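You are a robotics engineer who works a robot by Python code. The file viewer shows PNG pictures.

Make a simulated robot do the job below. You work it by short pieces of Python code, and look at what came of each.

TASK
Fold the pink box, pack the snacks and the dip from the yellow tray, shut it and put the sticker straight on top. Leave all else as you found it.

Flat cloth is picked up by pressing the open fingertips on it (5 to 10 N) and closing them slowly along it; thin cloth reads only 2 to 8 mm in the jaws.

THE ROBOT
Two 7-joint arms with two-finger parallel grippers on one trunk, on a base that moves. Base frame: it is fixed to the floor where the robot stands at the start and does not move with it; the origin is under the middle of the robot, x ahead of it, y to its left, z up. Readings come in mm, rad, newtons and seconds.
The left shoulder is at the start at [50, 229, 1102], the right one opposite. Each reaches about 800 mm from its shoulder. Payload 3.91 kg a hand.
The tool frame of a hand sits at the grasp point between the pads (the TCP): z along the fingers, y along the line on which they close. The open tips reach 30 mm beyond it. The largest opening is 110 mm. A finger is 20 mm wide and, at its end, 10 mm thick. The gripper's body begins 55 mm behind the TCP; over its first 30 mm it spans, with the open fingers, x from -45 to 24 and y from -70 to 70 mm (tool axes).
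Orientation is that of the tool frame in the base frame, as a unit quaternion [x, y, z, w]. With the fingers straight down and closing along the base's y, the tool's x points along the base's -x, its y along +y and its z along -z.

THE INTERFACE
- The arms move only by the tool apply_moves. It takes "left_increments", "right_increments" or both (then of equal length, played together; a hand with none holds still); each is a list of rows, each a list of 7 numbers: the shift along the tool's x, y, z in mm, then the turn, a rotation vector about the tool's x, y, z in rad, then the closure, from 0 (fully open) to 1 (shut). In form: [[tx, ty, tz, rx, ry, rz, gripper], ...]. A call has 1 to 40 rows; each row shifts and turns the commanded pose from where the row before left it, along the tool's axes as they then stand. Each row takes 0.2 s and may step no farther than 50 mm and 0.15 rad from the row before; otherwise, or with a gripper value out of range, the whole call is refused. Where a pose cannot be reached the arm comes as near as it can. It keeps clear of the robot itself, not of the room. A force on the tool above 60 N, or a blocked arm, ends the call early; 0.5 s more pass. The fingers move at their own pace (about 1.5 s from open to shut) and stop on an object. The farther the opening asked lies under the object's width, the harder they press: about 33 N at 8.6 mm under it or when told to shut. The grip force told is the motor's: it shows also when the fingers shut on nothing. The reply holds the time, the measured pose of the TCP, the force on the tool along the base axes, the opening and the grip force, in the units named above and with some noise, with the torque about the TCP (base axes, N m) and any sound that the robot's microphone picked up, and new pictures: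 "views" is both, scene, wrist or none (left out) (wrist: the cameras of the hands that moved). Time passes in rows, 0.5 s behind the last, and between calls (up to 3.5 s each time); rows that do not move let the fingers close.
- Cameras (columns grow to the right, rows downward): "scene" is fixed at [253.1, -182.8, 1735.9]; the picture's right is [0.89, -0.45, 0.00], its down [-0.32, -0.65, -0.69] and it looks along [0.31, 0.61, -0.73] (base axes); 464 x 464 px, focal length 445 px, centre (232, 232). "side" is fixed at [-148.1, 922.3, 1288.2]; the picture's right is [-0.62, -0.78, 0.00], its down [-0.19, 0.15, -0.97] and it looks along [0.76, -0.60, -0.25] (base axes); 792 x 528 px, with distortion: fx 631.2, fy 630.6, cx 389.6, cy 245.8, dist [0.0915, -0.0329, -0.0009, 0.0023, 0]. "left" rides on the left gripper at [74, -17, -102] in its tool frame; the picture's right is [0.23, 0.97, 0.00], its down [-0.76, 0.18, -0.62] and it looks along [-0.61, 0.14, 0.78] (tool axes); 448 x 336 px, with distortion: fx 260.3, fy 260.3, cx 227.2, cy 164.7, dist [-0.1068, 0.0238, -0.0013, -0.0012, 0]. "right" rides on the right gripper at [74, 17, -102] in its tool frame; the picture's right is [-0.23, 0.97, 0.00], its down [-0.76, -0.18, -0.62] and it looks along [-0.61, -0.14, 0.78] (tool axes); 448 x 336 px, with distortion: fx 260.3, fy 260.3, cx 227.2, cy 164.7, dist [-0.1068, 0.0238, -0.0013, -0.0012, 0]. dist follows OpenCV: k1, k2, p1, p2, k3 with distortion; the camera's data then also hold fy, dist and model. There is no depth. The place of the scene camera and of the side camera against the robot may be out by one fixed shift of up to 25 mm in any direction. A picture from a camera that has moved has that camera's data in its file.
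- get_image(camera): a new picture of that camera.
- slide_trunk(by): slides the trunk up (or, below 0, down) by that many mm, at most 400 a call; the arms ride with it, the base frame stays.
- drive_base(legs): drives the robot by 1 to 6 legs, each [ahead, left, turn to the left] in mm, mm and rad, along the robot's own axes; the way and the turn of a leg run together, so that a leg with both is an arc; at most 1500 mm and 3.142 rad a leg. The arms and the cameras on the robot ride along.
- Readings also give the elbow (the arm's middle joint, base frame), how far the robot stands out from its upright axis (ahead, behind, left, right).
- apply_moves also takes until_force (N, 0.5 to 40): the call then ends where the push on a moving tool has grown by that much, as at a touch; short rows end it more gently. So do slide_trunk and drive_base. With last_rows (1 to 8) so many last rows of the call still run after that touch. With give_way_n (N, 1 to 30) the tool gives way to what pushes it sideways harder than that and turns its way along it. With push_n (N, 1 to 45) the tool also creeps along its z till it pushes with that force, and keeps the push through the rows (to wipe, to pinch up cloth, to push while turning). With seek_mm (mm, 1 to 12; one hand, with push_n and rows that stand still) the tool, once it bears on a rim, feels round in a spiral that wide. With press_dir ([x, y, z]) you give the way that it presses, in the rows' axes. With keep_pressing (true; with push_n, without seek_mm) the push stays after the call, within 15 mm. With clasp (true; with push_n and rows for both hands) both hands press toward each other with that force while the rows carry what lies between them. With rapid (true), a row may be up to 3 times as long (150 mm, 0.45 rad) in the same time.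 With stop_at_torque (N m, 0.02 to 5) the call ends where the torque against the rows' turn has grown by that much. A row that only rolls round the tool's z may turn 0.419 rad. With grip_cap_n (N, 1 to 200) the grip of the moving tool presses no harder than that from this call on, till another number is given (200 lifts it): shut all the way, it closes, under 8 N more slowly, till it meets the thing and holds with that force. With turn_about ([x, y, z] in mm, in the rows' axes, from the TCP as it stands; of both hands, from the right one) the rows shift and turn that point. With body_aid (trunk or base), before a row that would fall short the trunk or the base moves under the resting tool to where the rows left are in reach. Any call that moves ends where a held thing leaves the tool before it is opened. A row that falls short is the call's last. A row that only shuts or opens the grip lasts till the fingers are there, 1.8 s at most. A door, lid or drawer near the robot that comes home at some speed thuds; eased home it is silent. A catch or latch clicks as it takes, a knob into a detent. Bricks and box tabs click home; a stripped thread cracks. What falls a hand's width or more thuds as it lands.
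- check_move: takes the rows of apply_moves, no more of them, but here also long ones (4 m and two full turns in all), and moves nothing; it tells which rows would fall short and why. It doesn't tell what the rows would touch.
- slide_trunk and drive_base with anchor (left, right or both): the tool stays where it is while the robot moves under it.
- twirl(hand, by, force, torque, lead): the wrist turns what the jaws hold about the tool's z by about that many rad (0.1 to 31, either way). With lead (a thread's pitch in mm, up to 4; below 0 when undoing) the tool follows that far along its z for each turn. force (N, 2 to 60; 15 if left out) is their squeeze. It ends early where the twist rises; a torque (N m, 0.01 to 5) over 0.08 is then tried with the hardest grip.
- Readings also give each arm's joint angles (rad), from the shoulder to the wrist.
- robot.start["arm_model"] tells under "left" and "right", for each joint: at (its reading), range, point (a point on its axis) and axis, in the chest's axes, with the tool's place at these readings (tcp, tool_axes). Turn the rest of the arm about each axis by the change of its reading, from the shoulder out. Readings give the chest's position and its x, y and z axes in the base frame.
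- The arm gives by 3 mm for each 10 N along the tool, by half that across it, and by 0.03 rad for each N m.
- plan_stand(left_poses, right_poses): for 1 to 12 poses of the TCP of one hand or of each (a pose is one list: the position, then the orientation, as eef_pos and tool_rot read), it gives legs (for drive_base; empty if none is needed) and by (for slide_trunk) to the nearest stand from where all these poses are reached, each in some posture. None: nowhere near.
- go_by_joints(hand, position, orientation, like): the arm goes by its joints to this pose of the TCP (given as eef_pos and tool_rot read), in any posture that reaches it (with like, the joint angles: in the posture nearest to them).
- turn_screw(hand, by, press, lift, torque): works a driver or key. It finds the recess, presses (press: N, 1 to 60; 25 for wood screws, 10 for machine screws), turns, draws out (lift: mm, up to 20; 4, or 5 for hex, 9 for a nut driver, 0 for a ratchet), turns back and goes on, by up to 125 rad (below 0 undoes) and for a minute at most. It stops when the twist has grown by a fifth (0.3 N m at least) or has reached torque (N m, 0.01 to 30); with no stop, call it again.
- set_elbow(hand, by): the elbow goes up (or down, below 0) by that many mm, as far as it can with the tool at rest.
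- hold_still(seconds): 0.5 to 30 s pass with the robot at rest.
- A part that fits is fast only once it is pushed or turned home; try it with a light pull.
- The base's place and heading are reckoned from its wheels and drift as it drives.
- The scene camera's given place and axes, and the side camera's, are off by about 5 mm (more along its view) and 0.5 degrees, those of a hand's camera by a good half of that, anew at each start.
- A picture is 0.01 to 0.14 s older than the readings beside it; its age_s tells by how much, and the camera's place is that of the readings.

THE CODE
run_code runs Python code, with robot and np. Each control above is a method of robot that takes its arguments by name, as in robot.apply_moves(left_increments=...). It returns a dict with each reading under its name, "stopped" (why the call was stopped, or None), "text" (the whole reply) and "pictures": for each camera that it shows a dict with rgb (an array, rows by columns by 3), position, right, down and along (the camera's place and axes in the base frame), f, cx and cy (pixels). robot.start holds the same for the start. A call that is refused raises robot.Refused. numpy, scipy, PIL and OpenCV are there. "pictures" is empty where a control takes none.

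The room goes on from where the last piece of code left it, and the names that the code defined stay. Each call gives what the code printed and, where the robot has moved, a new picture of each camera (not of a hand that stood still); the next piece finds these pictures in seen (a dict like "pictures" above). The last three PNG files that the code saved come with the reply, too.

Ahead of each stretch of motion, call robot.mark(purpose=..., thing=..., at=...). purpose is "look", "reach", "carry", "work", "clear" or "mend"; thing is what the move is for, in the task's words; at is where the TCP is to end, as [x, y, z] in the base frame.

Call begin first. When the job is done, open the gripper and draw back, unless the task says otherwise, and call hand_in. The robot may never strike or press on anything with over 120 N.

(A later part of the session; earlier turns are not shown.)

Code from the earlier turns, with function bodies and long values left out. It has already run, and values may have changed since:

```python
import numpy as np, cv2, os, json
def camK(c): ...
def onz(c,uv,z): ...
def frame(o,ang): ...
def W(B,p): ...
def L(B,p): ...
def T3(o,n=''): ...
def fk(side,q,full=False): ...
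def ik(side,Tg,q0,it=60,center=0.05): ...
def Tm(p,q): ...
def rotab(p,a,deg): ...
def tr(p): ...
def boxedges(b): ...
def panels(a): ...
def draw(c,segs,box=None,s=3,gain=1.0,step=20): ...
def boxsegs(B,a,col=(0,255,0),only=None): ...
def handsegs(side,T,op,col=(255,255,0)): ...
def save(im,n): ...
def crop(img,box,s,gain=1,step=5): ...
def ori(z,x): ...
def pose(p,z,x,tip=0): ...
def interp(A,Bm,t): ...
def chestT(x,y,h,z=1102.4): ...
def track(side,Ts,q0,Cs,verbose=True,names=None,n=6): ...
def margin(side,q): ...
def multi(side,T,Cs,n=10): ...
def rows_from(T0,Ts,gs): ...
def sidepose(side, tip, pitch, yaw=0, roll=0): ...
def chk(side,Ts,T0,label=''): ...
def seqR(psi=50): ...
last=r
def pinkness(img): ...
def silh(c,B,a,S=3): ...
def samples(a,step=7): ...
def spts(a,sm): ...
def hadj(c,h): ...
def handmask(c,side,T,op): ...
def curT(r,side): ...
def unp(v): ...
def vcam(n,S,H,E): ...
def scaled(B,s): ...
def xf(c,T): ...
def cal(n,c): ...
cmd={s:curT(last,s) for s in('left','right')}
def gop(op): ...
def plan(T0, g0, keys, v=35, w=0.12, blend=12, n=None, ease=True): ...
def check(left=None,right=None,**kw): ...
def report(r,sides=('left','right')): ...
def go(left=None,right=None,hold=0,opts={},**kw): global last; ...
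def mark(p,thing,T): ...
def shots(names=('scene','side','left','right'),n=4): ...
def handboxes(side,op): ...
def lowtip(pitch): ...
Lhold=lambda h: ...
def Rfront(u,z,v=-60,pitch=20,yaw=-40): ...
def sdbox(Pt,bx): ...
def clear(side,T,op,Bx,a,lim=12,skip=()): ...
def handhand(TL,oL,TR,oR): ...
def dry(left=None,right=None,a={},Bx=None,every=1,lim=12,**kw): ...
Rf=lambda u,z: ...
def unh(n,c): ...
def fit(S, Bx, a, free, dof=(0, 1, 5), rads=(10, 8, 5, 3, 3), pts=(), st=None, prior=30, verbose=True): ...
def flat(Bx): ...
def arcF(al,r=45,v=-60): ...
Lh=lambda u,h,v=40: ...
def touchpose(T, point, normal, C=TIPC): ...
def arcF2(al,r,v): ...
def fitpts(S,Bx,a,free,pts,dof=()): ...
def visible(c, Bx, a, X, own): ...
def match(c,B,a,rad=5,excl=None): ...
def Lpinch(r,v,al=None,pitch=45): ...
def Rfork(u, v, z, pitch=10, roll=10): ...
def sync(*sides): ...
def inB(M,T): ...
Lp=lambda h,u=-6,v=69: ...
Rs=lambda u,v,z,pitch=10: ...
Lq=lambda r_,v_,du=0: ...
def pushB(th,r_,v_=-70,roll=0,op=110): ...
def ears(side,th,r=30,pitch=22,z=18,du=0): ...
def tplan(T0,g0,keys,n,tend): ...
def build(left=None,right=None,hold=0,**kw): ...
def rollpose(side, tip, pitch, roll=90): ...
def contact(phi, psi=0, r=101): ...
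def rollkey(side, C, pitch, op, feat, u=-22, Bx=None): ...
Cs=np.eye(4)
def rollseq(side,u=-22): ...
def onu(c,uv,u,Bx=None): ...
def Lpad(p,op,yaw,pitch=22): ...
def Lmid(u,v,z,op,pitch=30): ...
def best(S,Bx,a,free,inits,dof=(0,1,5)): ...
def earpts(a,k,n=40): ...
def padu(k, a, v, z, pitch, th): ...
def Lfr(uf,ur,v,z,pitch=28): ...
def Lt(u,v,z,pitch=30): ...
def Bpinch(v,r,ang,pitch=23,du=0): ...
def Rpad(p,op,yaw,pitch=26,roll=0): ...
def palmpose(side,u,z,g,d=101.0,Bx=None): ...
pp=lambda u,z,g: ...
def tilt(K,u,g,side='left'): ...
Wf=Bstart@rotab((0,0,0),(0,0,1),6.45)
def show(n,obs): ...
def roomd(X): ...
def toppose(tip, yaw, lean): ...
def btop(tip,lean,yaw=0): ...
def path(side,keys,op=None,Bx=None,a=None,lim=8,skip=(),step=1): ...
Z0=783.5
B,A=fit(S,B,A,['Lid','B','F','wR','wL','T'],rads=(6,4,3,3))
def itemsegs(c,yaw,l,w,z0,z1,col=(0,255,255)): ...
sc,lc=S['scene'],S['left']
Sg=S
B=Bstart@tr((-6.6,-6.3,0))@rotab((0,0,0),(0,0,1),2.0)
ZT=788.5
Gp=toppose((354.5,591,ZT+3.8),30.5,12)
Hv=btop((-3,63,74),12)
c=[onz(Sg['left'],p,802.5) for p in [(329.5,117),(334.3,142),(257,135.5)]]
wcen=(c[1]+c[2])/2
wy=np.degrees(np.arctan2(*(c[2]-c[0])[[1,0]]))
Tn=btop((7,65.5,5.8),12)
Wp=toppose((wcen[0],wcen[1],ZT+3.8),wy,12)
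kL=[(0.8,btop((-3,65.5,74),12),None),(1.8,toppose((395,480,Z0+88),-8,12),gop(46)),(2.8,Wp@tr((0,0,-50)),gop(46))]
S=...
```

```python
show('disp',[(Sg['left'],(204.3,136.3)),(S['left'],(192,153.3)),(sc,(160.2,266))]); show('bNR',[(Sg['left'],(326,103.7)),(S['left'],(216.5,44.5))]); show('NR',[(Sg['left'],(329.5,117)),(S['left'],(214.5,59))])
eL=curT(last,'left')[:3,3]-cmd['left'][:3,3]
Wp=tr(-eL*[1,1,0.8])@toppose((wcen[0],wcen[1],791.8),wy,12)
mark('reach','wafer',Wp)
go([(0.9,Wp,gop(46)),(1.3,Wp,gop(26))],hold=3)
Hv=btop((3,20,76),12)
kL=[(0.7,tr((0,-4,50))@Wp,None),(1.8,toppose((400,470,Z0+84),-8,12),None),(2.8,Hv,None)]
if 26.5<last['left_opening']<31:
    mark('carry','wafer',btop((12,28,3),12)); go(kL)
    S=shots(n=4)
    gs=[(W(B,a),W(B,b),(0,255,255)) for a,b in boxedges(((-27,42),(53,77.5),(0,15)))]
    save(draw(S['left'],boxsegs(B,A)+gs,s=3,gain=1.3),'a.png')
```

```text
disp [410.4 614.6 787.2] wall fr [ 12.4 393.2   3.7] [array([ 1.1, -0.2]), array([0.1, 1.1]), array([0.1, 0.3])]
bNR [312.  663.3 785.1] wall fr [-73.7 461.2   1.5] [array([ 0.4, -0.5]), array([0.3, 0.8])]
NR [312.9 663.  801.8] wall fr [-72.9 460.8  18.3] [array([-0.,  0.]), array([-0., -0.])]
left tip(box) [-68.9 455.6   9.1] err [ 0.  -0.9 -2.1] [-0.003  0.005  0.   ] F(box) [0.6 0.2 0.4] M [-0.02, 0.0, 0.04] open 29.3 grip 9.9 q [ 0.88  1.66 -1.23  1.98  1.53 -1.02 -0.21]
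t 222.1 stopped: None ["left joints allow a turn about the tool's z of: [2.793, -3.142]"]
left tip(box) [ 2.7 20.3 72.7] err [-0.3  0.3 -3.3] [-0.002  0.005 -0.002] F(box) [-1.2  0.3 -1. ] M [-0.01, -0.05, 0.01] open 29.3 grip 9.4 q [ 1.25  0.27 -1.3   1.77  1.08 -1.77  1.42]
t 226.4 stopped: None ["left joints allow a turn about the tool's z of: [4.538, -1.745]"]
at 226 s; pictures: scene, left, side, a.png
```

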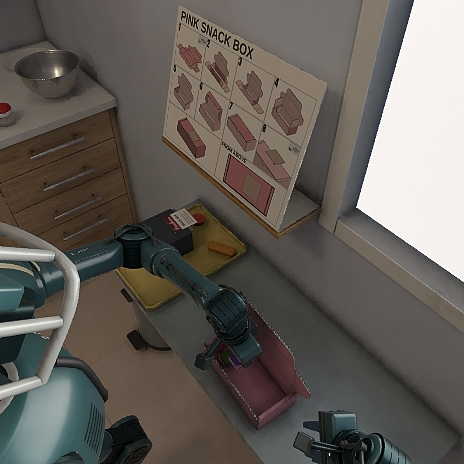

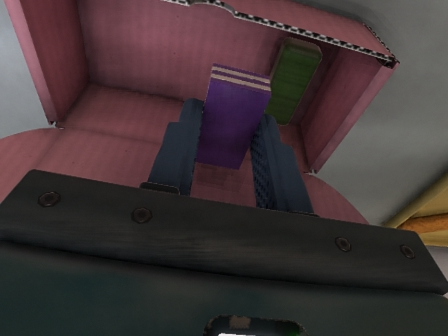

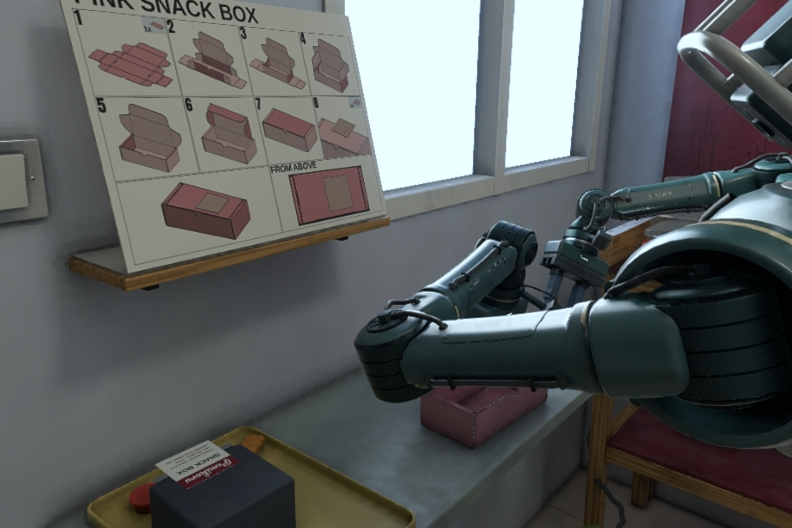

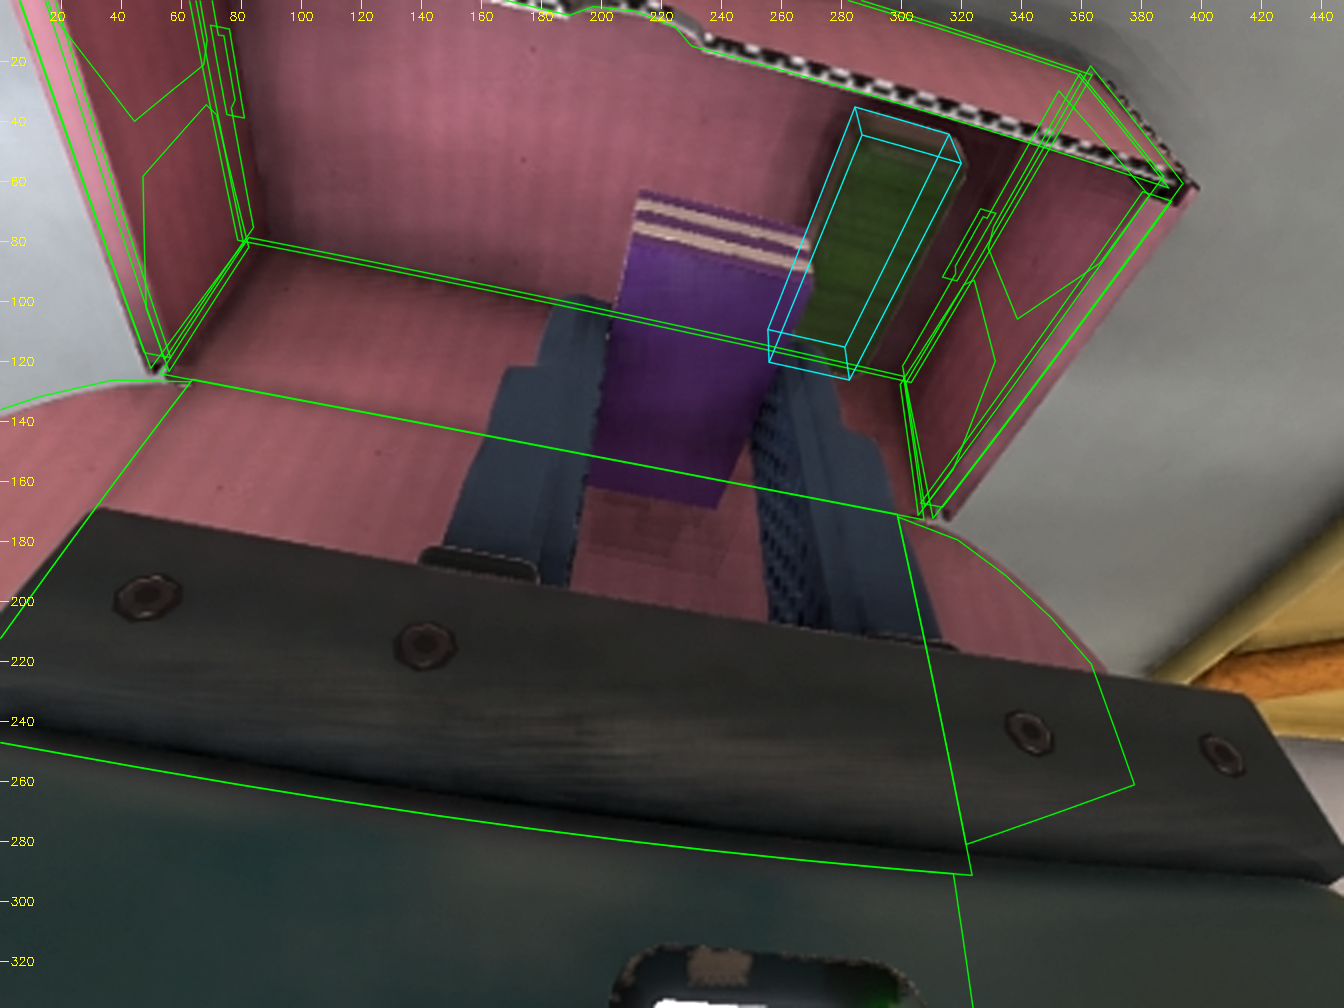

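```python
ZT=785.8
def armclear(side,q):
    T,pts,axs=fk(side,q,True); P=W(Cs,pts); ax=(Cs[:3,:3]@axs.T).T
    out={}
    fore=np.linspace(P[4],P[5],8); fore=np.vstack([np.linspace(P[3],P[4],3),fore]); wr=np.array([P[5]+ax[5]*s for s in(-20,0,20)])
    for nm,X,r in(('fore',fore,46),('wrist',wr,48),('elbow',P[3:4],65)):
        for k,d in roomd(X).items():
            if d-r<35: out[nm+'-'+k]=round(float(d-r))
    return out
def armpath(side,keys,step=1):
    P=build(**{side:keys})[side]; q=np.array(last[side+'_joint angles']); Ci=np.linalg.inv(Cs)
    for i,T in enumerate(P[0]):
        q,ep,er=ik(side,Ci@T,q,it=25); c=armclear(side,q)
        if (c or ep>1) and i%step==0: print(i,L(Wf,W(T,[0,0,30])).round(0),q.round(2),round(ep,1),c)
    return q
def wtilt(T,deg):
    p=W(T,[0,0,30]); return rotab(p,Wf[:3,1],-deg)@T
def wpose(n,t,z,yaw,lean,tilt=0): return wtilt(toppose(W(Wf,[n,t,z]),yaw,lean),tilt)
print(L(Wf,[586,591,790]))
Np=toppose((586,591,ZT+5),-50,12)
Nh=wpose(162,334,52,-50,12,16)
Tn=btop((12,32.5,10.8),12)
kP=[(0.6,btop((9,23,38),12),None),(1.2,btop((12,24,11.5),12),None),(1.7,Tn,None),(1.8,Tn,None),(2.2,Tn,gop(34.5))]
kL=[(0.8,btop((0,33,77),12),None),(1.6,wpose(15,190,74,-12,12,3),gop(40)),(2.2,wpose(85,295,64,-35,12,11),gop(50)),(2.9,Nh,gop(50))]
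kk=kP+[(t+2.4,T,g) for t,T,g in kL]+[(6.3,Np,None)]
path('left',kk,lim=14); q=armpath('left',kk); print(q); check(kk)
```

```text
[179.3756718  333.7268279    6.45226155]
1 [ 6. 22. 57.] [(13.3, 'motor', 'T')]
2 [ 8. 23. 43.] [(12.5, 'motor', 'Lid'), (12.5, 'motor', 'T')]
3 [10. 23. 32.] [(12.1, 'motor', 'Lid'), (12.8, 'motor', 'T')]
4 [11. 23. 22.] [(11.8, 'motor', 'Lid'), (13.8, 'motor', 'T')]
5 [12. 24. 14.] [(11.5, 'motor', 'Lid'), (12.4, 'f+', 'base'), (12.4, 'f-', 'base')]
6 [12. 24. 11.] [(9.5, 'f+', 'base'), (9.5, 'f-', 'base'), (11.4, 'motor', 'Lid'), (12.2, 'f+', 'table')]
7 [12. 27. 11.] [(9.2, 'f+', 'base'), (9.2, 'f-', 'base'), (11.4, 'motor', 'Lid'), (11.8, 'f+', 'table')]
8 [12. 31. 11.] [(8.9, 'f+', 'base'), (8.9, 'f-', 'base'), (11.4, 'motor', 'Lid'), (11.6, 'f+', 'table')]
9 [12. 32. 11.] [(8.9, 'f+', 'base'), (8.9, 'f-', 'base'), (11.5, 'motor', 'Lid'), (11.6, 'f+', 'table')]
10 [12. 32. 11.] [(8.9, 'f+', 'base'), (8.9, 'f-', 'base'), (11.5, 'motor', 'Lid'), (11.6, 'f+', 'table')]
11 [12. 32. 11.] [(8.9, 'f+', 'base'), (8.9, 'f-', 'base'), (11.5, 'motor', 'Lid'), (11.6, 'f+', 'table')]
12 [12. 32. 12.] [(9.9, 'f+', 'base'), (9.9, 'f-', 'base'), (11.6, 'motor', 'Lid'), (12.6, 'f+', 'table')]
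13 [11. 32. 21.] [(11.8, 'motor', 'Lid')]
14 [ 9. 32. 37.] [(12.4, 'motor', 'Lid'), (12.7, 'motor', 'T')]
15 [ 6. 33. 54.] [(13.4, 'motor', 'T')]
29 [140. 351.  53.] [(11.1, 'wrist', 'shelf')]
30 [147. 352.  48.] [(3.6, 'wrist', 'shelf')]
31 [152. 353.  39.] [(6.9, 'wrist', 'shelf')]
33 [158. 353.  18.] [(12.8, 'f-', 'tray')]
34 [159. 353.  10.] [(7.3, 'f-', 'tray'), (8.5, 'f+', 'tray'), (10.1, 'f-', 'table'), (11.3, 'f+', 'table')]
35 [160. 353.   7.] [(5.2, 'f+', 'tray'), (5.2, 'f-', 'tray'), (8.0, 'f+', 'table'), (8.0, 'f-', 'table')]
27 [123. 319.  59.] [ 1.38  1.13 -1.51  1.71  1.37 -1.09 -0.26] 0.0 {'wrist-shelf': 33}
28 [144. 329.  57.] [ 1.36  1.1  -1.48  1.61  1.39 -1.07 -0.41] 0.0 {'fore-shelf': 34, 'wrist-shelf': 21}
29 [159. 334.  53.] [ 1.33  1.07 -1.45  1.54  1.41 -1.07 -0.5 ] 0.0 {'fore-shelf': 26, 'wrist-shelf': 16}
30 [167. 334.  48.] [ 1.31  1.04 -1.43  1.48  1.41 -1.08 -0.53] 0.0 {'fore-shelf': 23, 'wrist-shelf': 15, 'wrist-bracket': 35}
31 [172. 334.  39.] [ 1.3   0.99 -1.41  1.4   1.44 -1.12 -0.58] 0.0 {'fore-shelf': 21, 'wrist-shelf': 16, 'wrist-bracket': 29}
32 [176. 334.  28.] [ 1.29  0.93 -1.39  1.3   1.48 -1.18 -0.63] 0.0 {'fore-shelf': 23, 'wrist-shelf': 21, 'wrist-bracket': 26}
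33 [178. 334.  18.] [ 1.28  0.87 -1.38  1.18  1.51 -1.24 -0.69] 0.0 {'fore-shelf': 28, 'wrist-shelf': 25, 'wrist-bracket': 29}
34 [179. 334.  10.] [ 1.28  0.81 -1.37  1.09  1.53 -1.29 -0.73] 0.0 {'fore-shelf': 32, 'wrist-shelf': 31, 'wrist-bracket': 33}
35 [179. 334.   7.] [ 1.27  0.79 -1.36  1.05  1.53 -1.31 -0.74] 0.0 {'fore-shelf': 35, 'wrist-shelf': 33}
[ 1.27392223  0.79296681 -1.35958215  1.05235173  1.53448148 -1.312295
 -0.74446748]
36 rows: every row is in reach
at 226 s; pictures: scene, side
```

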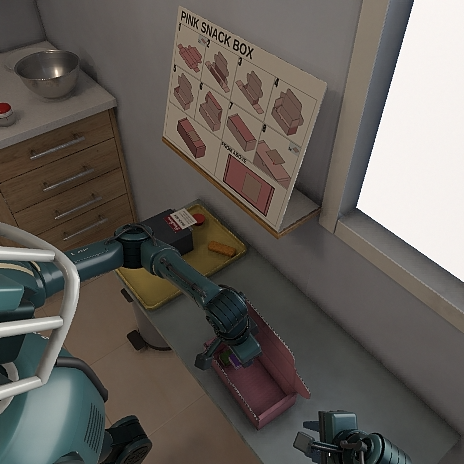

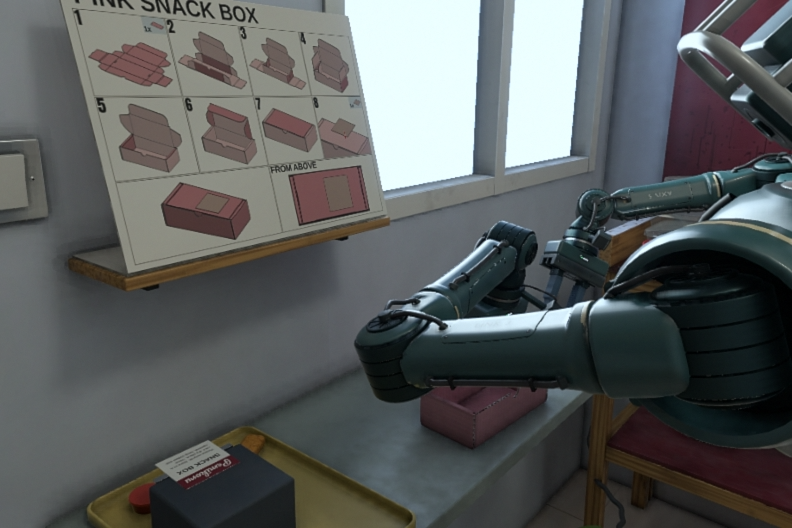

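```python
mark('carry','wafer',Tn); go(kP,hold=1)
Nh=wpose(165,334,44,-50,12,19)
kL=[(0.8,btop((0,33,77),12),None),(1.6,wpose(15,190,72,-12,12,4),gop(40)),(2.2,wpose(88,295,58,-35,12,13),gop(50)),(2.9,Nh,gop(50))]
if abs(last['left_opening']-34.5)<6 and not last['stopped']:
    mark('reach','orange snack',Np); go(kL)
    S=shots(n=4)
    save(draw(S['left'],itemsegs((586,591),-50,77,28,ZT,803),s=3,gain=1.2),'a.png'); save(draw(S['scene'],boxsegs(B,A),box=(190,285,320,435),s=6,gain=1.8,step=10),'b.png')
    print(armclear('left',last['left_joint angles']),last['left_elbow'])
```

```text
left tip(box) [11.3 32.5  8.4] err [-0.6  0.1 -2.4] [-0.004  0.002 -0.003] F(box) [0.6 0.1 0.5] M [0.02, 0.01, -0.03] open 34.7 grip 0.0 q [ 1.14  0.31 -1.37  1.72  0.97 -1.65  1.36]
t 228.8 stopped: None ["left joints allow a turn about the tool's z of: [4.538, -2.094]"]
left tip(box) [143.7 352.   39.1] err [-1.4  0.1 -4.7] [-0.003  0.01  -0.004] F(box) [0.1 0.8 0.4] M [-0.02, 0.0, -0.03] open 50.0 grip 0.1 q [ 1.11  1.05 -1.19  1.55  1.28 -1.09 -0.52]
t 232.6 stopped: None ["left joints allow a turn about the tool's z of: [2.443, -3.491]"]
{'wrist-shelf': 32} [189.1, 699.3, 1033.5]
at 233 s; pictures: scene, left, side, a.png, b.png
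```

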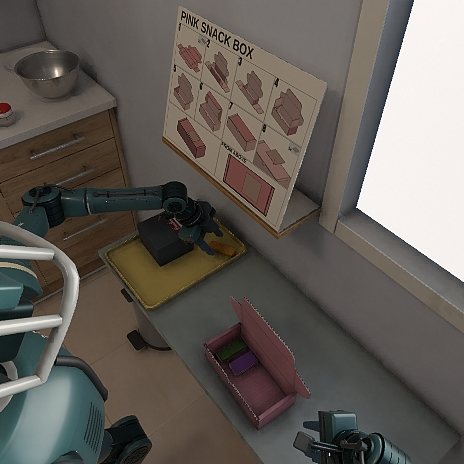

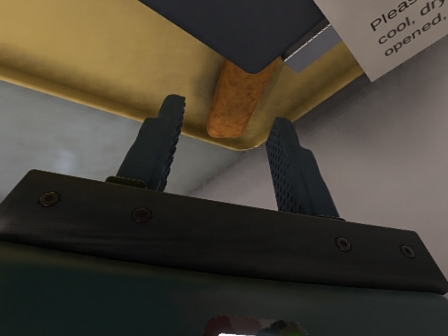

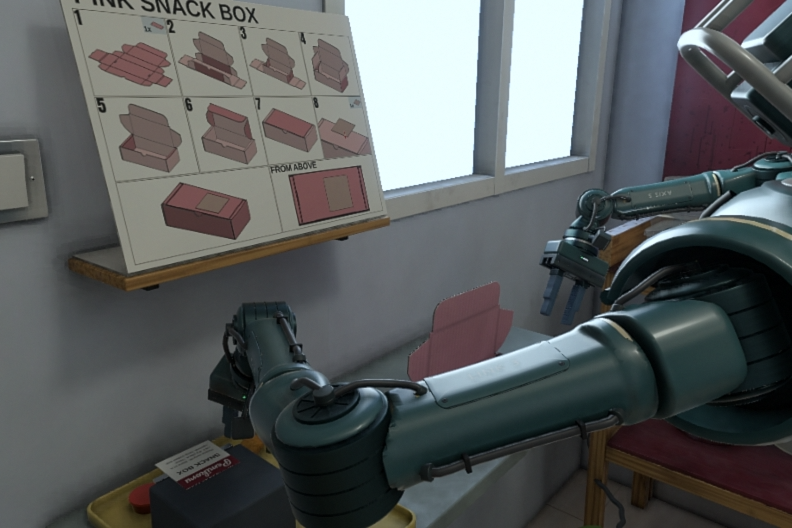

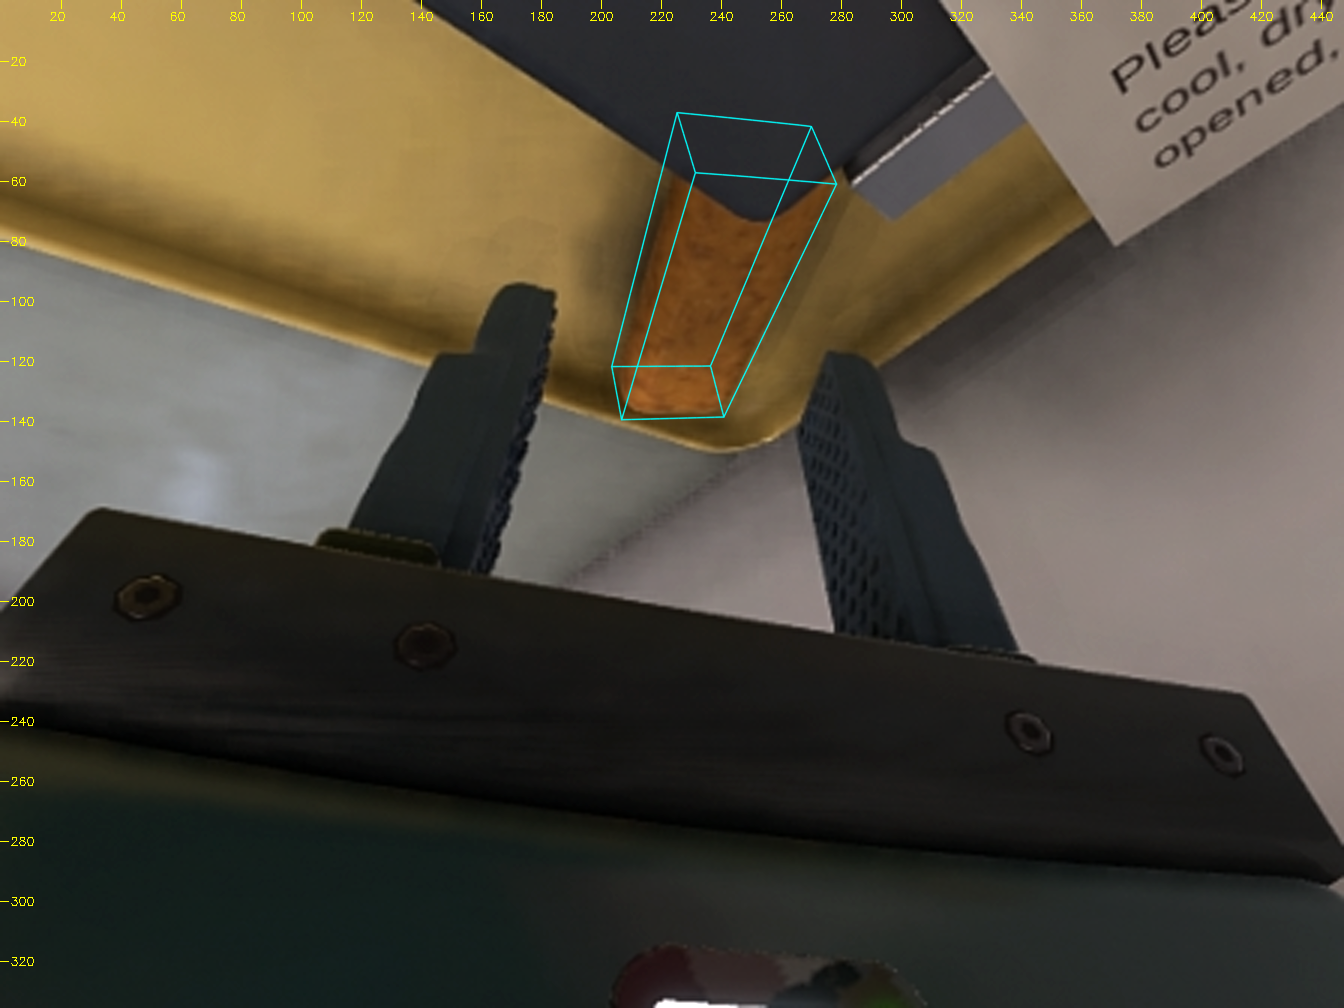

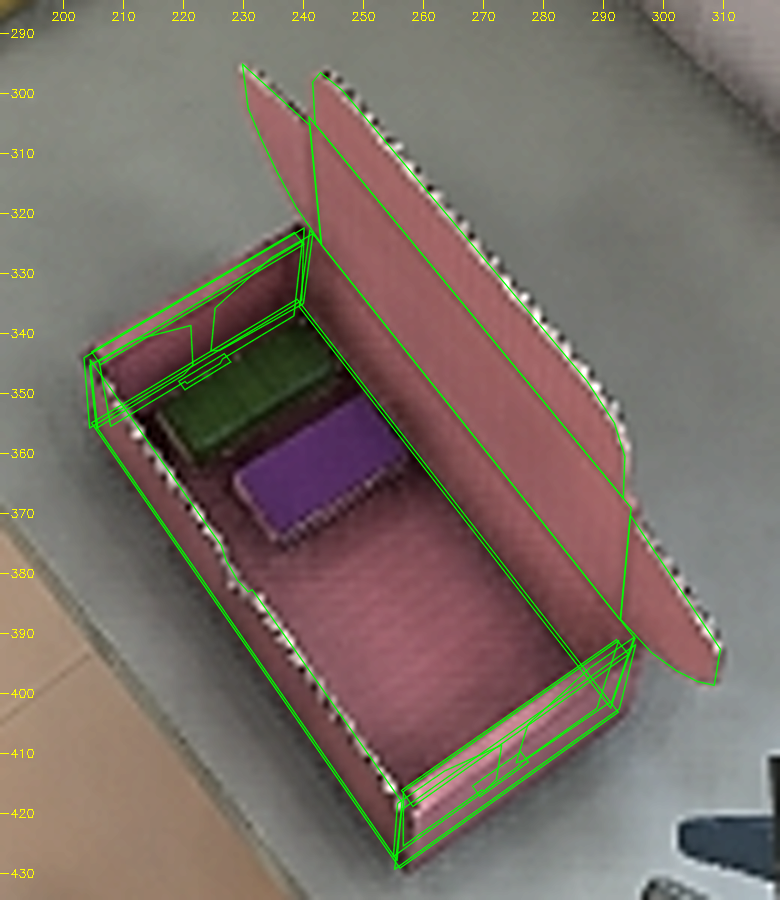

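```python
Sn=S
eL=curT(last,'left')[:3,3]-cmd['left'][:3,3]
Np=toppose((586,591,ZT+6.0),-50,12)
kG=[(0.6,wpose(176,334,27,-50,12,9),None),(1.3,Np,gop(48))]
path('left',kG,lim=20); armpath('left',kG)
print(clear('left',curT(last,'left'),50,B,A,25))
mark('reach','orange snack',Np)
bz=tr((1.2,0,4.3))
go([(t,bz@T,g) for t,T,g in kG]+[(1.8,bz@Np,gop(24))],hold=3)
S=shots(('left',),3); save(draw(S['left'],itemsegs((586,591),-50,77,28,ZT,803),s=2,gain=1.5),'a.png')
```

```text
0 [148. 352.  41.] [(14.2, 'wrist', 'shelf')]
1 [152. 352.  35.] [(11.0, 'wrist', 'shelf')]
2 [156. 353.  28.] [(16.0, 'wrist', 'shelf')]
3 [158. 353.  22.] [(16.3, 'f-', 'tray'), (19.1, 'f-', 'table')]
4 [159. 353.  16.] [(11.7, 'f-', 'tray'), (14.5, 'f-', 'table'), (14.9, 'f+', 'tray'), (17.8, 'f+', 'table')]
5 [159. 353.  11.] [(7.8, 'f-', 'tray'), (8.7, 'f+', 'tray'), (10.6, 'f-', 'table'), (11.6, 'f+', 'table')]
6 [160. 353.   8.] [(6.2, 'f+', 'tray'), (6.2, 'f-', 'tray'), (9.0, 'f+', 'table'), (9.0, 'f-', 'table')]
0 [167. 334.  41.] [ 1.12  1.03 -1.19  1.51  1.29 -1.12 -0.54] 0.0 {'fore-shelf': 34, 'wrist-shelf': 26}
1 [172. 334.  35.] [ 1.14  0.97 -1.19  1.42  1.33 -1.18 -0.59] 0.0 {'fore-shelf': 27, 'wrist-shelf': 21, 'wrist-bracket': 34}
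2 [176. 334.  28.] [ 1.16  0.92 -1.2   1.32  1.37 -1.23 -0.63] 0.0 {'fore-shelf': 24, 'wrist-shelf': 22, 'wrist-bracket': 28}
3 [177. 334.  22.] [ 1.18  0.88 -1.2   1.24  1.4  -1.28 -0.67] 0.0 {'fore-shelf': 26, 'wrist-shelf': 23, 'wrist-bracket': 27}
4 [178. 334.  16.] [ 1.19  0.83 -1.21  1.16  1.42 -1.32 -0.7 ] 0.0 {'fore-shelf': 31, 'wrist-shelf': 26, 'wrist-bracket': 29}
5 [179. 334.  11.] [ 1.2   0.8  -1.22  1.09  1.44 -1.35 -0.73] 0.0 {'fore-shelf': 33, 'wrist-shelf': 30, 'wrist-bracket': 33}
6 [179. 334.   8.] [ 1.21  0.78 -1.23  1.05  1.45 -1.36 -0.75] 0.0 {'wrist-shelf': 32, 'wrist-bracket': 34}
[(23.2, 'wrist', 'shelf')]
left tip(box) [160.1 350.7   9.6] err [-0.4 -2.  -2.9] [ 0.001  0.005 -0.002] F(box) [-0.1 -0.6 -0.3] M [-0.03, -0.03, 0.04] open 25.3 grip 4.9 q [ 1.22  0.78 -1.23  1.06  1.46 -1.37 -0.74]
t 236.5 stopped: None ["left joints allow a turn about the tool's z of: [2.269, -3.665]"]
at 237 s; pictures: scene, left, side, a.png
```

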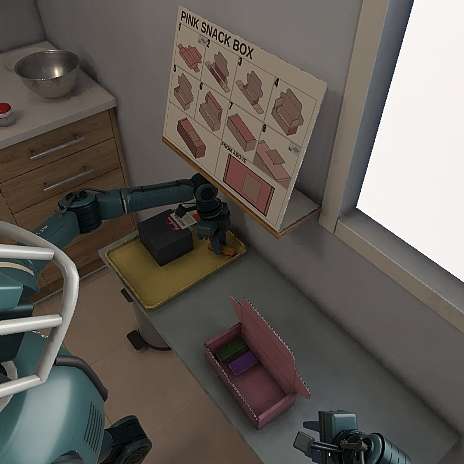

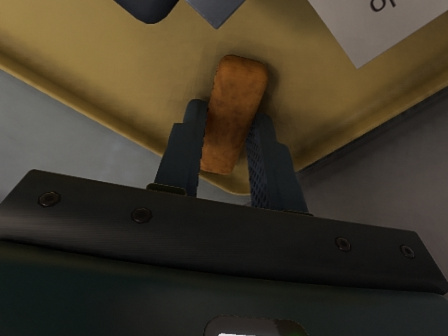

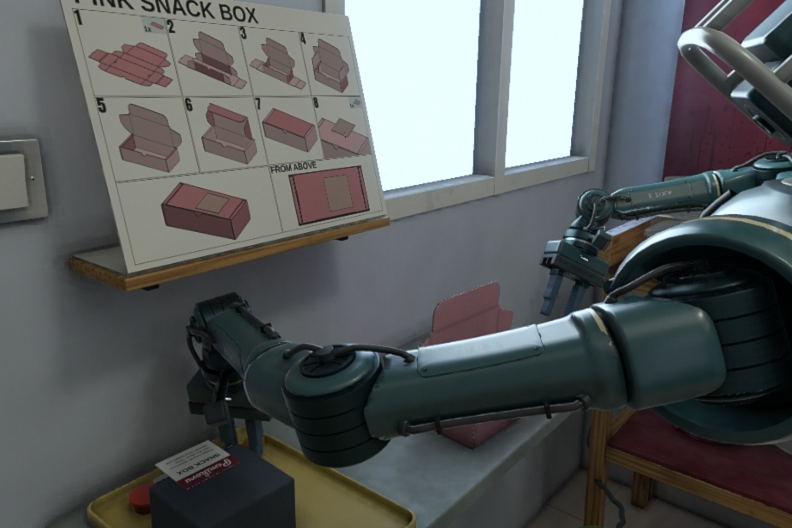

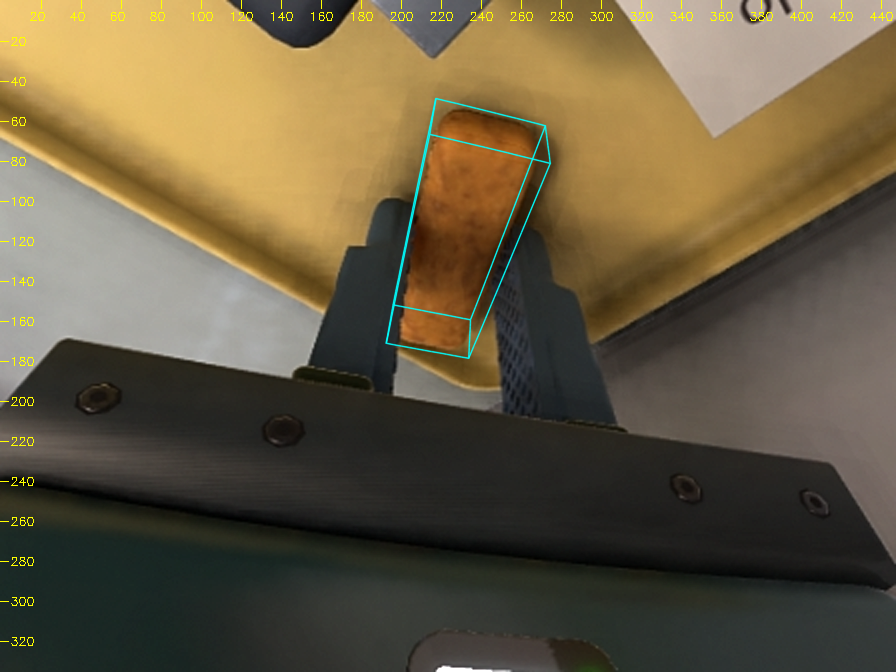

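```python
Sn2=S
if '_tplan0' not in globals(): _tplan0=tplan
def tplan(T0,g0,keys,n,tend):
    out,g=_tplan0(T0,g0,keys,n,tend); st=3.4/110; cur=g0; res=[]
    for i,x in enumerate(g):
        j=i
        while j+1<len(g) and (g[j+1]-g[j])*(x-cur)>1e-9: j+=1
        if abs(x-cur)>1e-9 and abs(g[j]-x)<st: x=g[j] if abs(g[j]-cur)>1e-9 else cur
        elif abs(x-cur)<st: x=cur
        if i and abs(res[-1]-x)<st and any(abs(res[-1]-y)<1e-9 for y in g[i:i+4]): x=res[-1]
        cur=x; res.append(cur)
    return out,res
Hv=btop((-1,-12,78),12)
kL=[(0.2,cmd['left'],gop(20.5)),(0.8,bz@wpose(174,336,28,-50,12,9),None),(1.3,bz@wpose(150,330,46,-48,12,18),None),(1.9,wpose(75,280,68,-30,12,12),None),(2.5,wpose(2,170,82,-6,12,3),None),(3.5,Hv,None)]
print(np.round(110*(1-np.array(build(kL)['left'][1])),1)); print(np.round(110*(1-np.array(build([(0.8,cmd['left'],None),(1.6,cmd['left'],gop(40)),(2.2,cmd['left'],gop(50)),(3,cmd['left'],gop(50)),(3.6,cmd['left'],gop(30))])['left'][1])),1))
path('left',kL,lim=14); armpath('left',kL)
P=build(kL)['left'][0]; rel=np.linalg.inv(curT(last,'left'))
cor=W(rel@frame([586,591,0],np.radians(-50)),[(x,y,z) for x in(-38,0,38) for y in(-13,13) for z in(ZT,803)])
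for T in P:
    X=W(tr(-bz[:3,3])@T,cor); Xb=L(B,X); print({k:round(float(v)) for k,v in roomd(X).items() if v<20},Xb.min(0).round(0),Xb.max(0).round(0))
```

```text
[20.5 20.5 20.5 20.5 20.5 20.5 20.5 20.5 20.5 20.5 20.5 20.5 20.5 20.5
 20.5 20.5 20.5 20.5 20.5 20.5 20.5]
[24.  24.  24.  24.  24.  30.2 35.5 40.  44.2 50.  50.  50.  50.  50.
 50.  44.8 35.2 30. ]
0 [161. 353.  13.] [(10.5, 'f+', 'tray'), (10.5, 'f-', 'tray'), (13.3, 'f+', 'table'), (13.3, 'f-', 'table')]
1 [161. 353.  14.] [(11.9, 'f-', 'tray'), (12.2, 'f+', 'tray')]
4 [155. 354.  33.] [(10.8, 'wrist', 'shelf')]
5 [149. 353.  40.] [(6.3, 'wrist', 'shelf')]
0 [181. 333.  13.] [ 1.22  0.78 -1.24  1.05  1.46 -1.37 -0.75] 0.0 {'fore-shelf': 31, 'wrist-shelf': 27, 'wrist-bracket': 31}
1 [180. 334.  14.] [ 1.22  0.79 -1.24  1.07  1.46 -1.36 -0.74] 0.0 {'fore-shelf': 30, 'wrist-shelf': 26, 'wrist-bracket': 30}
2 [179. 334.  20.] [ 1.21  0.83 -1.24  1.15  1.44 -1.32 -0.71] 0.0 {'fore-shelf': 26, 'wrist-shelf': 22, 'wrist-bracket': 26}
3 [177. 335.  27.] [ 1.2   0.88 -1.23  1.24  1.42 -1.28 -0.67] 0.0 {'fore-shelf': 22, 'wrist-shelf': 18, 'wrist-bracket': 23}
4 [175. 336.  33.] [ 1.19  0.93 -1.22  1.33  1.39 -1.23 -0.63] 0.0 {'fore-shelf': 19, 'wrist-shelf': 17, 'wrist-bracket': 24}
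5 [169. 335.  40.] [ 1.17  0.99 -1.22  1.43  1.35 -1.17 -0.57] 0.0 {'fore-shelf': 23, 'wrist-shelf': 17, 'wrist-bracket': 32}
6 [160. 333.  46.] [ 1.14  1.05 -1.21  1.55  1.3  -1.12 -0.49] 0.0 {'fore-shelf': 34, 'wrist-shelf': 25}
7 [148. 329.  51.] [ 1.13  1.09 -1.2   1.63  1.27 -1.11 -0.42] 0.0 {'wrist-shelf': 31}
{'table': 4, 'tray': 1} [128. 316.   1.] [191. 394.  18.]
{'table': 5, 'tray': 2} [127. 316.   2.] [191. 394.  20.]
{'table': 9, 'tray': 6} [126. 316.   6.] [190. 394.  27.]
{'table': 15, 'tray': 12} [124. 317.  12.] [188. 395.  36.]
{'table': 20, 'tray': 17} [120. 318.  17.] [185. 396.  44.]
{'tray': 16} [115. 316.  21.] [180. 395.  52.]
{'tray': 16} [106. 313.  25.] [172. 391.  60.]
{'disp': 18} [ 94. 309.  30.] [161. 386.  66.]
{} [ 75. 299.  36.] [144. 376.  71.]
{} [ 50. 285.  41.] [124. 358.  76.]
{} [ 27. 267.  46.] [104. 336.  80.]
{} [  6. 246.  52.] [ 85. 310.  83.]
{} [-17. 218.  59.] [ 64. 275.  87.]
{} [-37. 187.  65.] [ 44. 236.  89.]
{} [-48. 156.  68.] [ 33. 199.  90.]
{} [-50. 121.  68.] [ 30. 160.  89.]
{} [-50.  82.  68.] [ 29. 117.  88.]
{} [-48.  43.  67.] [30. 74. 86.]
{} [-46.   9.  67.] [31. 38. 85.]
{} [-43. -15.  66.] [33. 12. 84.]
{} [-42. -24.  66.] [34.  2. 84.]
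at 237 s; pictures: none, as the robot has not moved
```

```python
mark('carry','orange snack',btop((6,-4,7),12)); go(kL)
S=shots(n=4)
def bitem(u,v,l,w,h,col=(0,255,255)): return [(W(B,a),W(B,b),col) for a,b in boxedges(((u-l/2,u+l/2),(v-w/2,v+w/2),(0,h)))]
save(draw(S['left'],boxsegs(B,A)+bitem(7,73,70,25,15)+bitem(11.5,32.5,59.5,30,17),box=(40,0,448,240),s=4,gain=1.4),'a.png')
```

```text
left tip(box) [  0.  -13.3  75.3] err [ 1.3 -1.1 -2.7] [ 0.001  0.005 -0.006] F(box) [-0.8  0.5 -0.3] M [-0.01, 0.0, -0.01] open 22.9 grip 7.8 q [ 1.27  0.16 -1.32  1.69  1.08 -1.77  1.44]
t 241.4 stopped: None ["left joints allow a turn about the tool's z of: [4.538, -1.745]"]
at 241 s; pictures: scene, left, side, a.png
```

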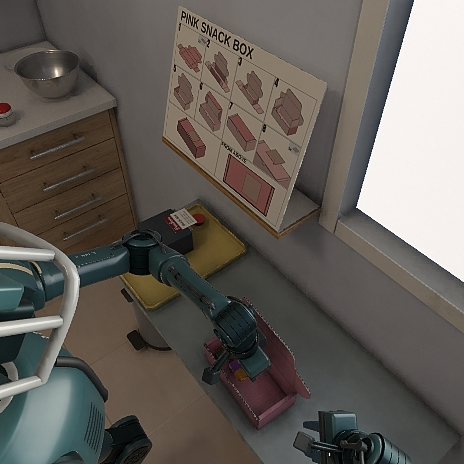

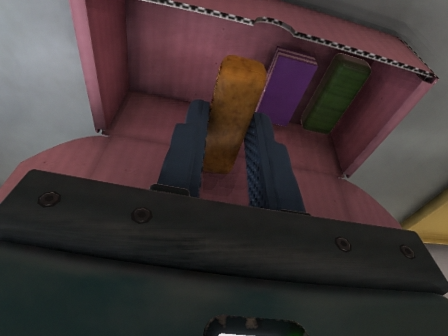

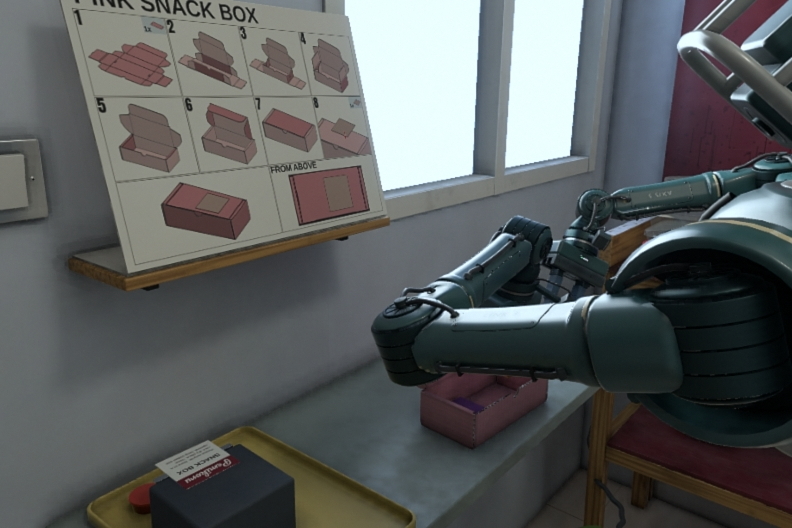

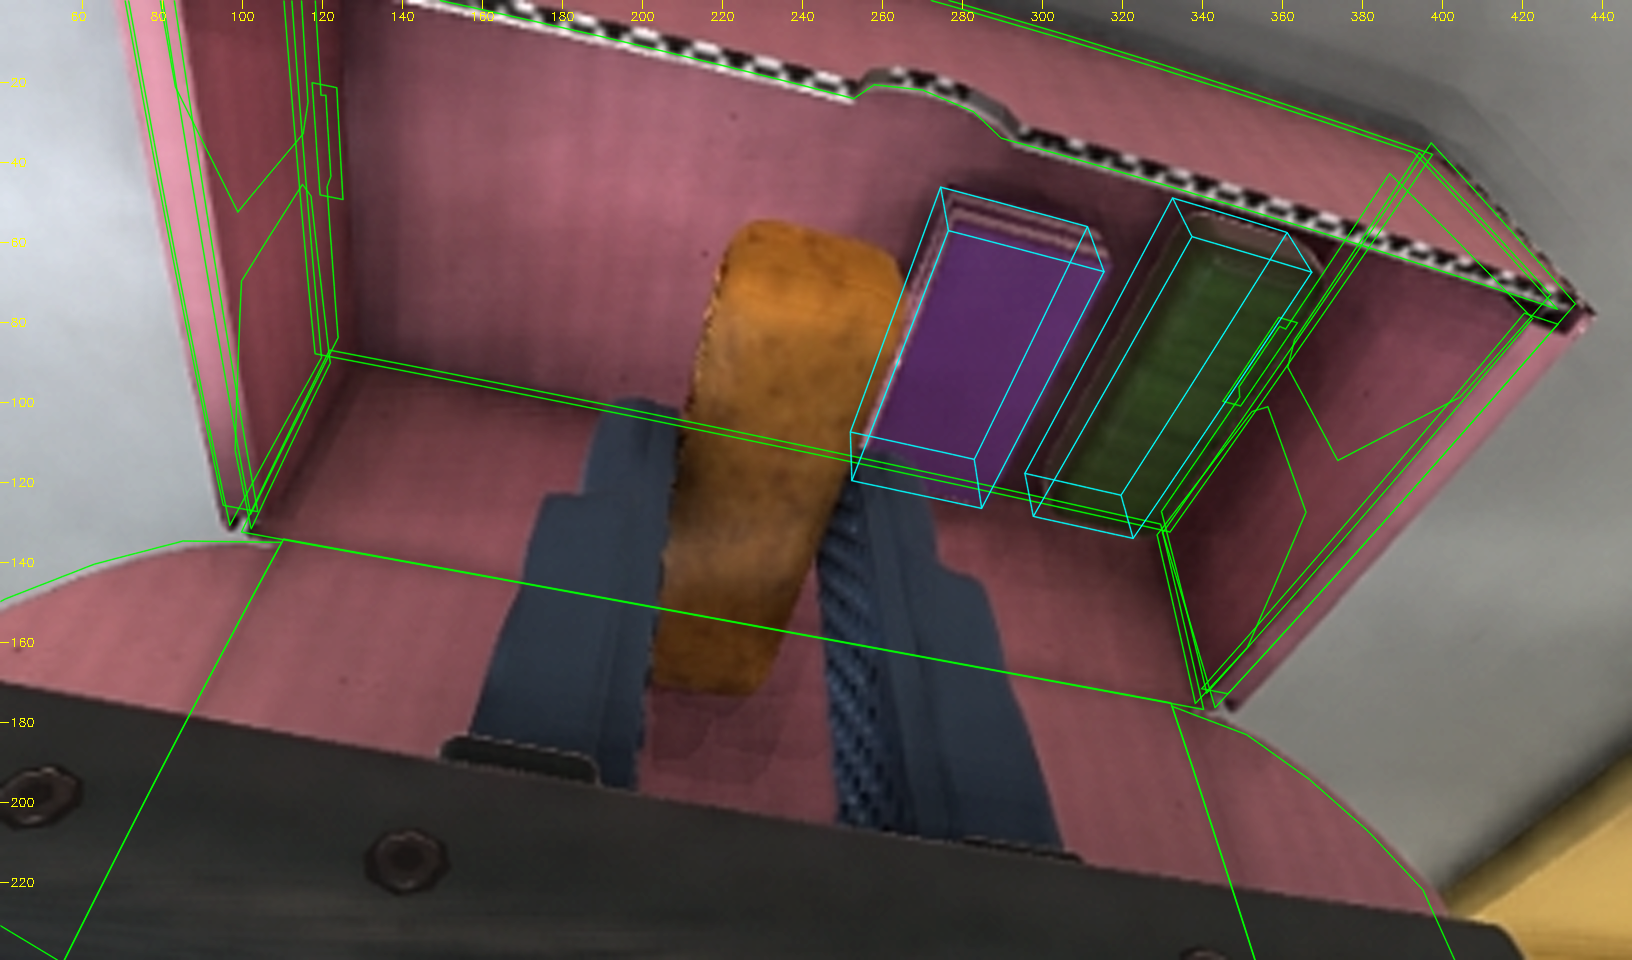

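```python
eL=L(B,curT(last,'left')[:3,3])-L(B,cmd['left'][:3,3]); print(eL)
Tn=btop((6.5,1,10.3),12)
kP=[(0.6,btop((4,-9,40),12),None),(1.2,btop((6.5,-7.5,11),12),None),(1.7,Tn,None),(1.8,Tn,None),(2.2,Tn,gop(30))]
WY=11.95
Dp=wpose(195.4,471.6,8.5,WY,12); Dh=wpose(186,468,33,WY,24)
kL=[(0.8,btop((-2,1,77),12),None),(1.6,wpose(10,185,72,WY-2,16),None),(2.3,wpose(120,300,50,WY,25),gop(60)),(2.9,wpose(178,375,36,WY,25),gop(60)),(3.7,Dh,gop(60))]
kk=[(t,T,g) for t,T,g in kL]+[(4.3,wpose(193,471.5,22,WY,18),None),(4.9,Dp,None)]
c0=cmd['left']; cmd['left']=Tn
path('left',kk,lim=20); q=armpath('left',kk); cmd['left']=c0; check(kP+[(t+2.4,T,g) for t,T,g in kk])
T,pts,axs=fk('left',np.array(last['left_joint angles']),True); P=W(Cs,pts); ax=Cs[:3,:3]@axs[5]
e1=np.cross(ax,[0,0,1]); e1/=np.linalg.norm(e1); e2=np.cross(ax,e1); sg=[]
for s in(-40,0,40):
    C=[P[5]+ax*s+40*(np.cos(a)*e1+np.sin(a)*e2) for a in np.linspace(0,2*np.pi,25)]; sg+=[(C[i],C[i+1],(0,255,0)) for i in range(24)]
save(np.hstack([draw(S['side'],sg,box=(470,190,590,310),s=6,gain=2),draw(S['scene'],sg,box=(195,275,285,365),s=8,gain=2)]),'a.png')
```

```text
[ 1.17397584 -1.27303899 -2.69216648]
0 [ 6.  1. 16.] [(14.3, 'f+', 'base'), (14.3, 'f-', 'base'), (16.9, 'motor', 'Lid'), (17.1, 'f+', 'table')]
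1 [ 5.  1. 31.] [(16.8, 'motor', 'Lid'), (17.8, 'motor', 'T')]
2 [ 3.  1. 49.] [(16.9, 'motor', 'T'), (19.2, 'motor', 'Lid')]
3 [ 1.  1. 66.] [(17.5, 'motor', 'T')]
4 [-1.  1. 76.] [(18.9, 'motor', 'T')]
8 [ -3. 118.  75.] [(18.1, 'f-', 'iL'), (18.1, 'f-', 'oL'), (19.1, 'f-', 'sL')]
16 [128. 346.  44.] [(12.5, 'f+2', 'disp'), (16.5, 'f+', 'disp'), (18.3, 'f-', 'tray')]
17 [143. 365.  40.] [(5.3, 'f+2', 'disp'), (14.6, 'f+2', 'sticker'), (16.1, 'f+', 'disp')]
18 [153. 384.  37.] [(1.6, 'f+2', 'sticker'), (14.1, 'f+2', 'disp'), (18.7, 'f+3', 'sticker')]
19 [156. 403.  36.] [(2.8, 'f+2', 'sticker'), (17.5, 'f+3', 'sticker'), (18.6, 'f+2', 'disp')]
20 [157. 425.  35.] [(2.4, 'f+2', 'sticker'), (17.0, 'f+3', 'sticker')]
21 [157. 447.  35.] [(2.1, 'f+2', 'sticker'), (8.5, 'f-2', 'sticker'), (16.7, 'f+3', 'sticker'), (18.6, 'f-3', 'sticker')]
22 [157. 466.  34.] [(1.8, 'f+2', 'sticker'), (1.8, 'f-2', 'sticker'), (16.4, 'f+3', 'sticker'), (16.4, 'f-3', 'sticker')]
23 [156. 481.  34.] [(1.5, 'f-2', 'sticker'), (10.8, 'f+2', 'sticker'), (12.3, 'f+', 'tray'), (16.1, 'f-3', 'sticker')]
24 [156. 487.  33.] [(0.9, 'f-2', 'sticker'), (7.9, 'f+', 'tray'), (15.6, 'f-3', 'sticker'), (17.2, 'f+2', 'sticker')]
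25 [157. 489.  31.] [(0.3, 'f-2', 'sticker'), (6.2, 'f+', 'tray'), (14.4, 'f-3', 'sticker'), (18.9, 'body', 'sticker')]
26 [159. 490.  28.] [(3.7, 'f+', 'tray'), (3.8, 'f-2', 'sticker'), (12.7, 'f-3', 'sticker'), (17.6, 'body', 'sticker')]
27 [161. 491.  25.] [(2.7, 'f+', 'tray'), (5.8, 'f-2', 'sticker'), (10.7, 'f-3', 'sticker'), (14.0, 'wrist', 'bracket')]
28 [163. 491.  22.] [(2.5, 'f+', 'tray'), (8.1, 'f-2', 'sticker'), (9.0, 'wrist', 'bracket'), (9.2, 'f-3', 'sticker')]
29 [164. 491.  18.] [(2.4, 'f+', 'tray'), (8.7, 'f-3', 'sticker'), (10.6, 'f-2', 'sticker'), (11.0, 'wrist', 'bracket')]
30 [164. 491.  14.] [(2.4, 'f+', 'tray'), (9.1, 'body', 'sticker'), (10.0, 'f-3', 'sticker'), (11.2, 'f-', 'tray')]
31 [165. 491.  10.] [(2.4, 'f+', 'tray'), (6.7, 'body', 'sticker'), (7.8, 'f-', 'tray'), (10.2, 'f+2', 'tray')]
32 [165. 491.   8.] [(2.4, 'f+', 'tray'), (5.7, 'body', 'sticker'), (6.4, 'f-', 'tray'), (8.9, 'f+2', 'tray')]
17 [163. 347.  40.] [ 1.33  1.04 -1.49  1.59  1.15 -1.11  0.76] 0.0 {'wrist-shelf': 29}
18 [175. 365.  37.] [ 1.31  1.04 -1.46  1.52  1.17 -1.09  0.68] 0.0 {'wrist-shelf': 26}
19 [180. 384.  36.] [ 1.29  1.05 -1.44  1.47  1.19 -1.08  0.61] 0.0 {'wrist-shelf': 25}
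20 [182. 406.  35.] [ 1.27  1.07 -1.41  1.43  1.22 -1.07  0.54] 0.0 {'wrist-shelf': 25, 'wrist-bracket': 28}
21 [184. 428.  35.] [ 1.25  1.09 -1.38  1.39  1.25 -1.06  0.47] 0.0 {'fore-shelf': 35, 'wrist-shelf': 26, 'wrist-bracket': 26}
22 [185. 447.  34.] [ 1.23  1.1  -1.36  1.34  1.28 -1.05  0.4 ] 0.0 {'fore-shelf': 34, 'wrist-shelf': 26, 'wrist-bracket': 26}
23 [186. 462.  34.] [ 1.22  1.11 -1.34  1.31  1.3  -1.05  0.35] 0.0 {'fore-shelf': 33, 'fore-bracket': 34, 'wrist-shelf': 26, 'wrist-bracket': 27}
24 [186. 468.  33.] [ 1.21  1.11 -1.32  1.28  1.31 -1.06  0.32] 0.0 {'fore-shelf': 33, 'fore-bracket': 34, 'wrist-shelf': 26, 'wrist-bracket': 28}
25 [187. 470.  31.] [ 1.21  1.09 -1.3   1.25  1.32 -1.08  0.3 ] 0.0 {'fore-shelf': 32, 'fore-bracket': 31, 'wrist-shelf': 26, 'wrist-bracket': 26}
26 [189. 471.  28.] [ 1.21  1.06 -1.29  1.21  1.32 -1.11  0.27] 0.0 {'fore-shelf': 30, 'fore-bracket': 26, 'wrist-shelf': 25, 'wrist-bracket': 23}
27 [192. 471.  25.] [ 1.21  1.03 -1.28  1.15  1.33 -1.14  0.24] 0.0 {'fore-shelf': 29, 'fore-bracket': 21, 'wrist-shelf': 24, 'wrist-bracket': 19}
28 [193. 472.  22.] [ 1.21  1.   -1.27  1.1   1.34 -1.17  0.21] 0.0 {'fore-shelf': 29, 'fore-bracket': 18, 'wrist-shelf': 26, 'wrist-bracket': 16}
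29 [194. 472.  18.] [ 1.22  0.97 -1.27  1.05  1.34 -1.2   0.19] 0.0 {'fore-shelf': 31, 'fore-bracket': 17, 'wrist-shelf': 28, 'wrist-bracket': 15}
30 [195. 472.  14.] [ 1.22  0.94 -1.27  0.99  1.35 -1.23  0.16] 0.0 {'fore-shelf': 32, 'fore-bracket': 17, 'wrist-shelf': 30, 'wrist-bracket': 15}
31 [195. 472.  10.] [ 1.23  0.91 -1.26  0.94  1.35 -1.26  0.13] 0.0 {'fore-shelf': 33, 'fore-bracket': 18, 'wrist-shelf': 33, 'wrist-bracket': 16}
32 [195. 472.   8.] [ 1.23  0.89 -1.26  0.92  1.35 -1.27  0.12] 0.0 {'fore-shelf': 34, 'fore-bracket': 19, 'wrist-shelf': 34, 'wrist-bracket': 17}
48 rows: every row is in reach
at 241 s; pictures: scene, side, a.png
```

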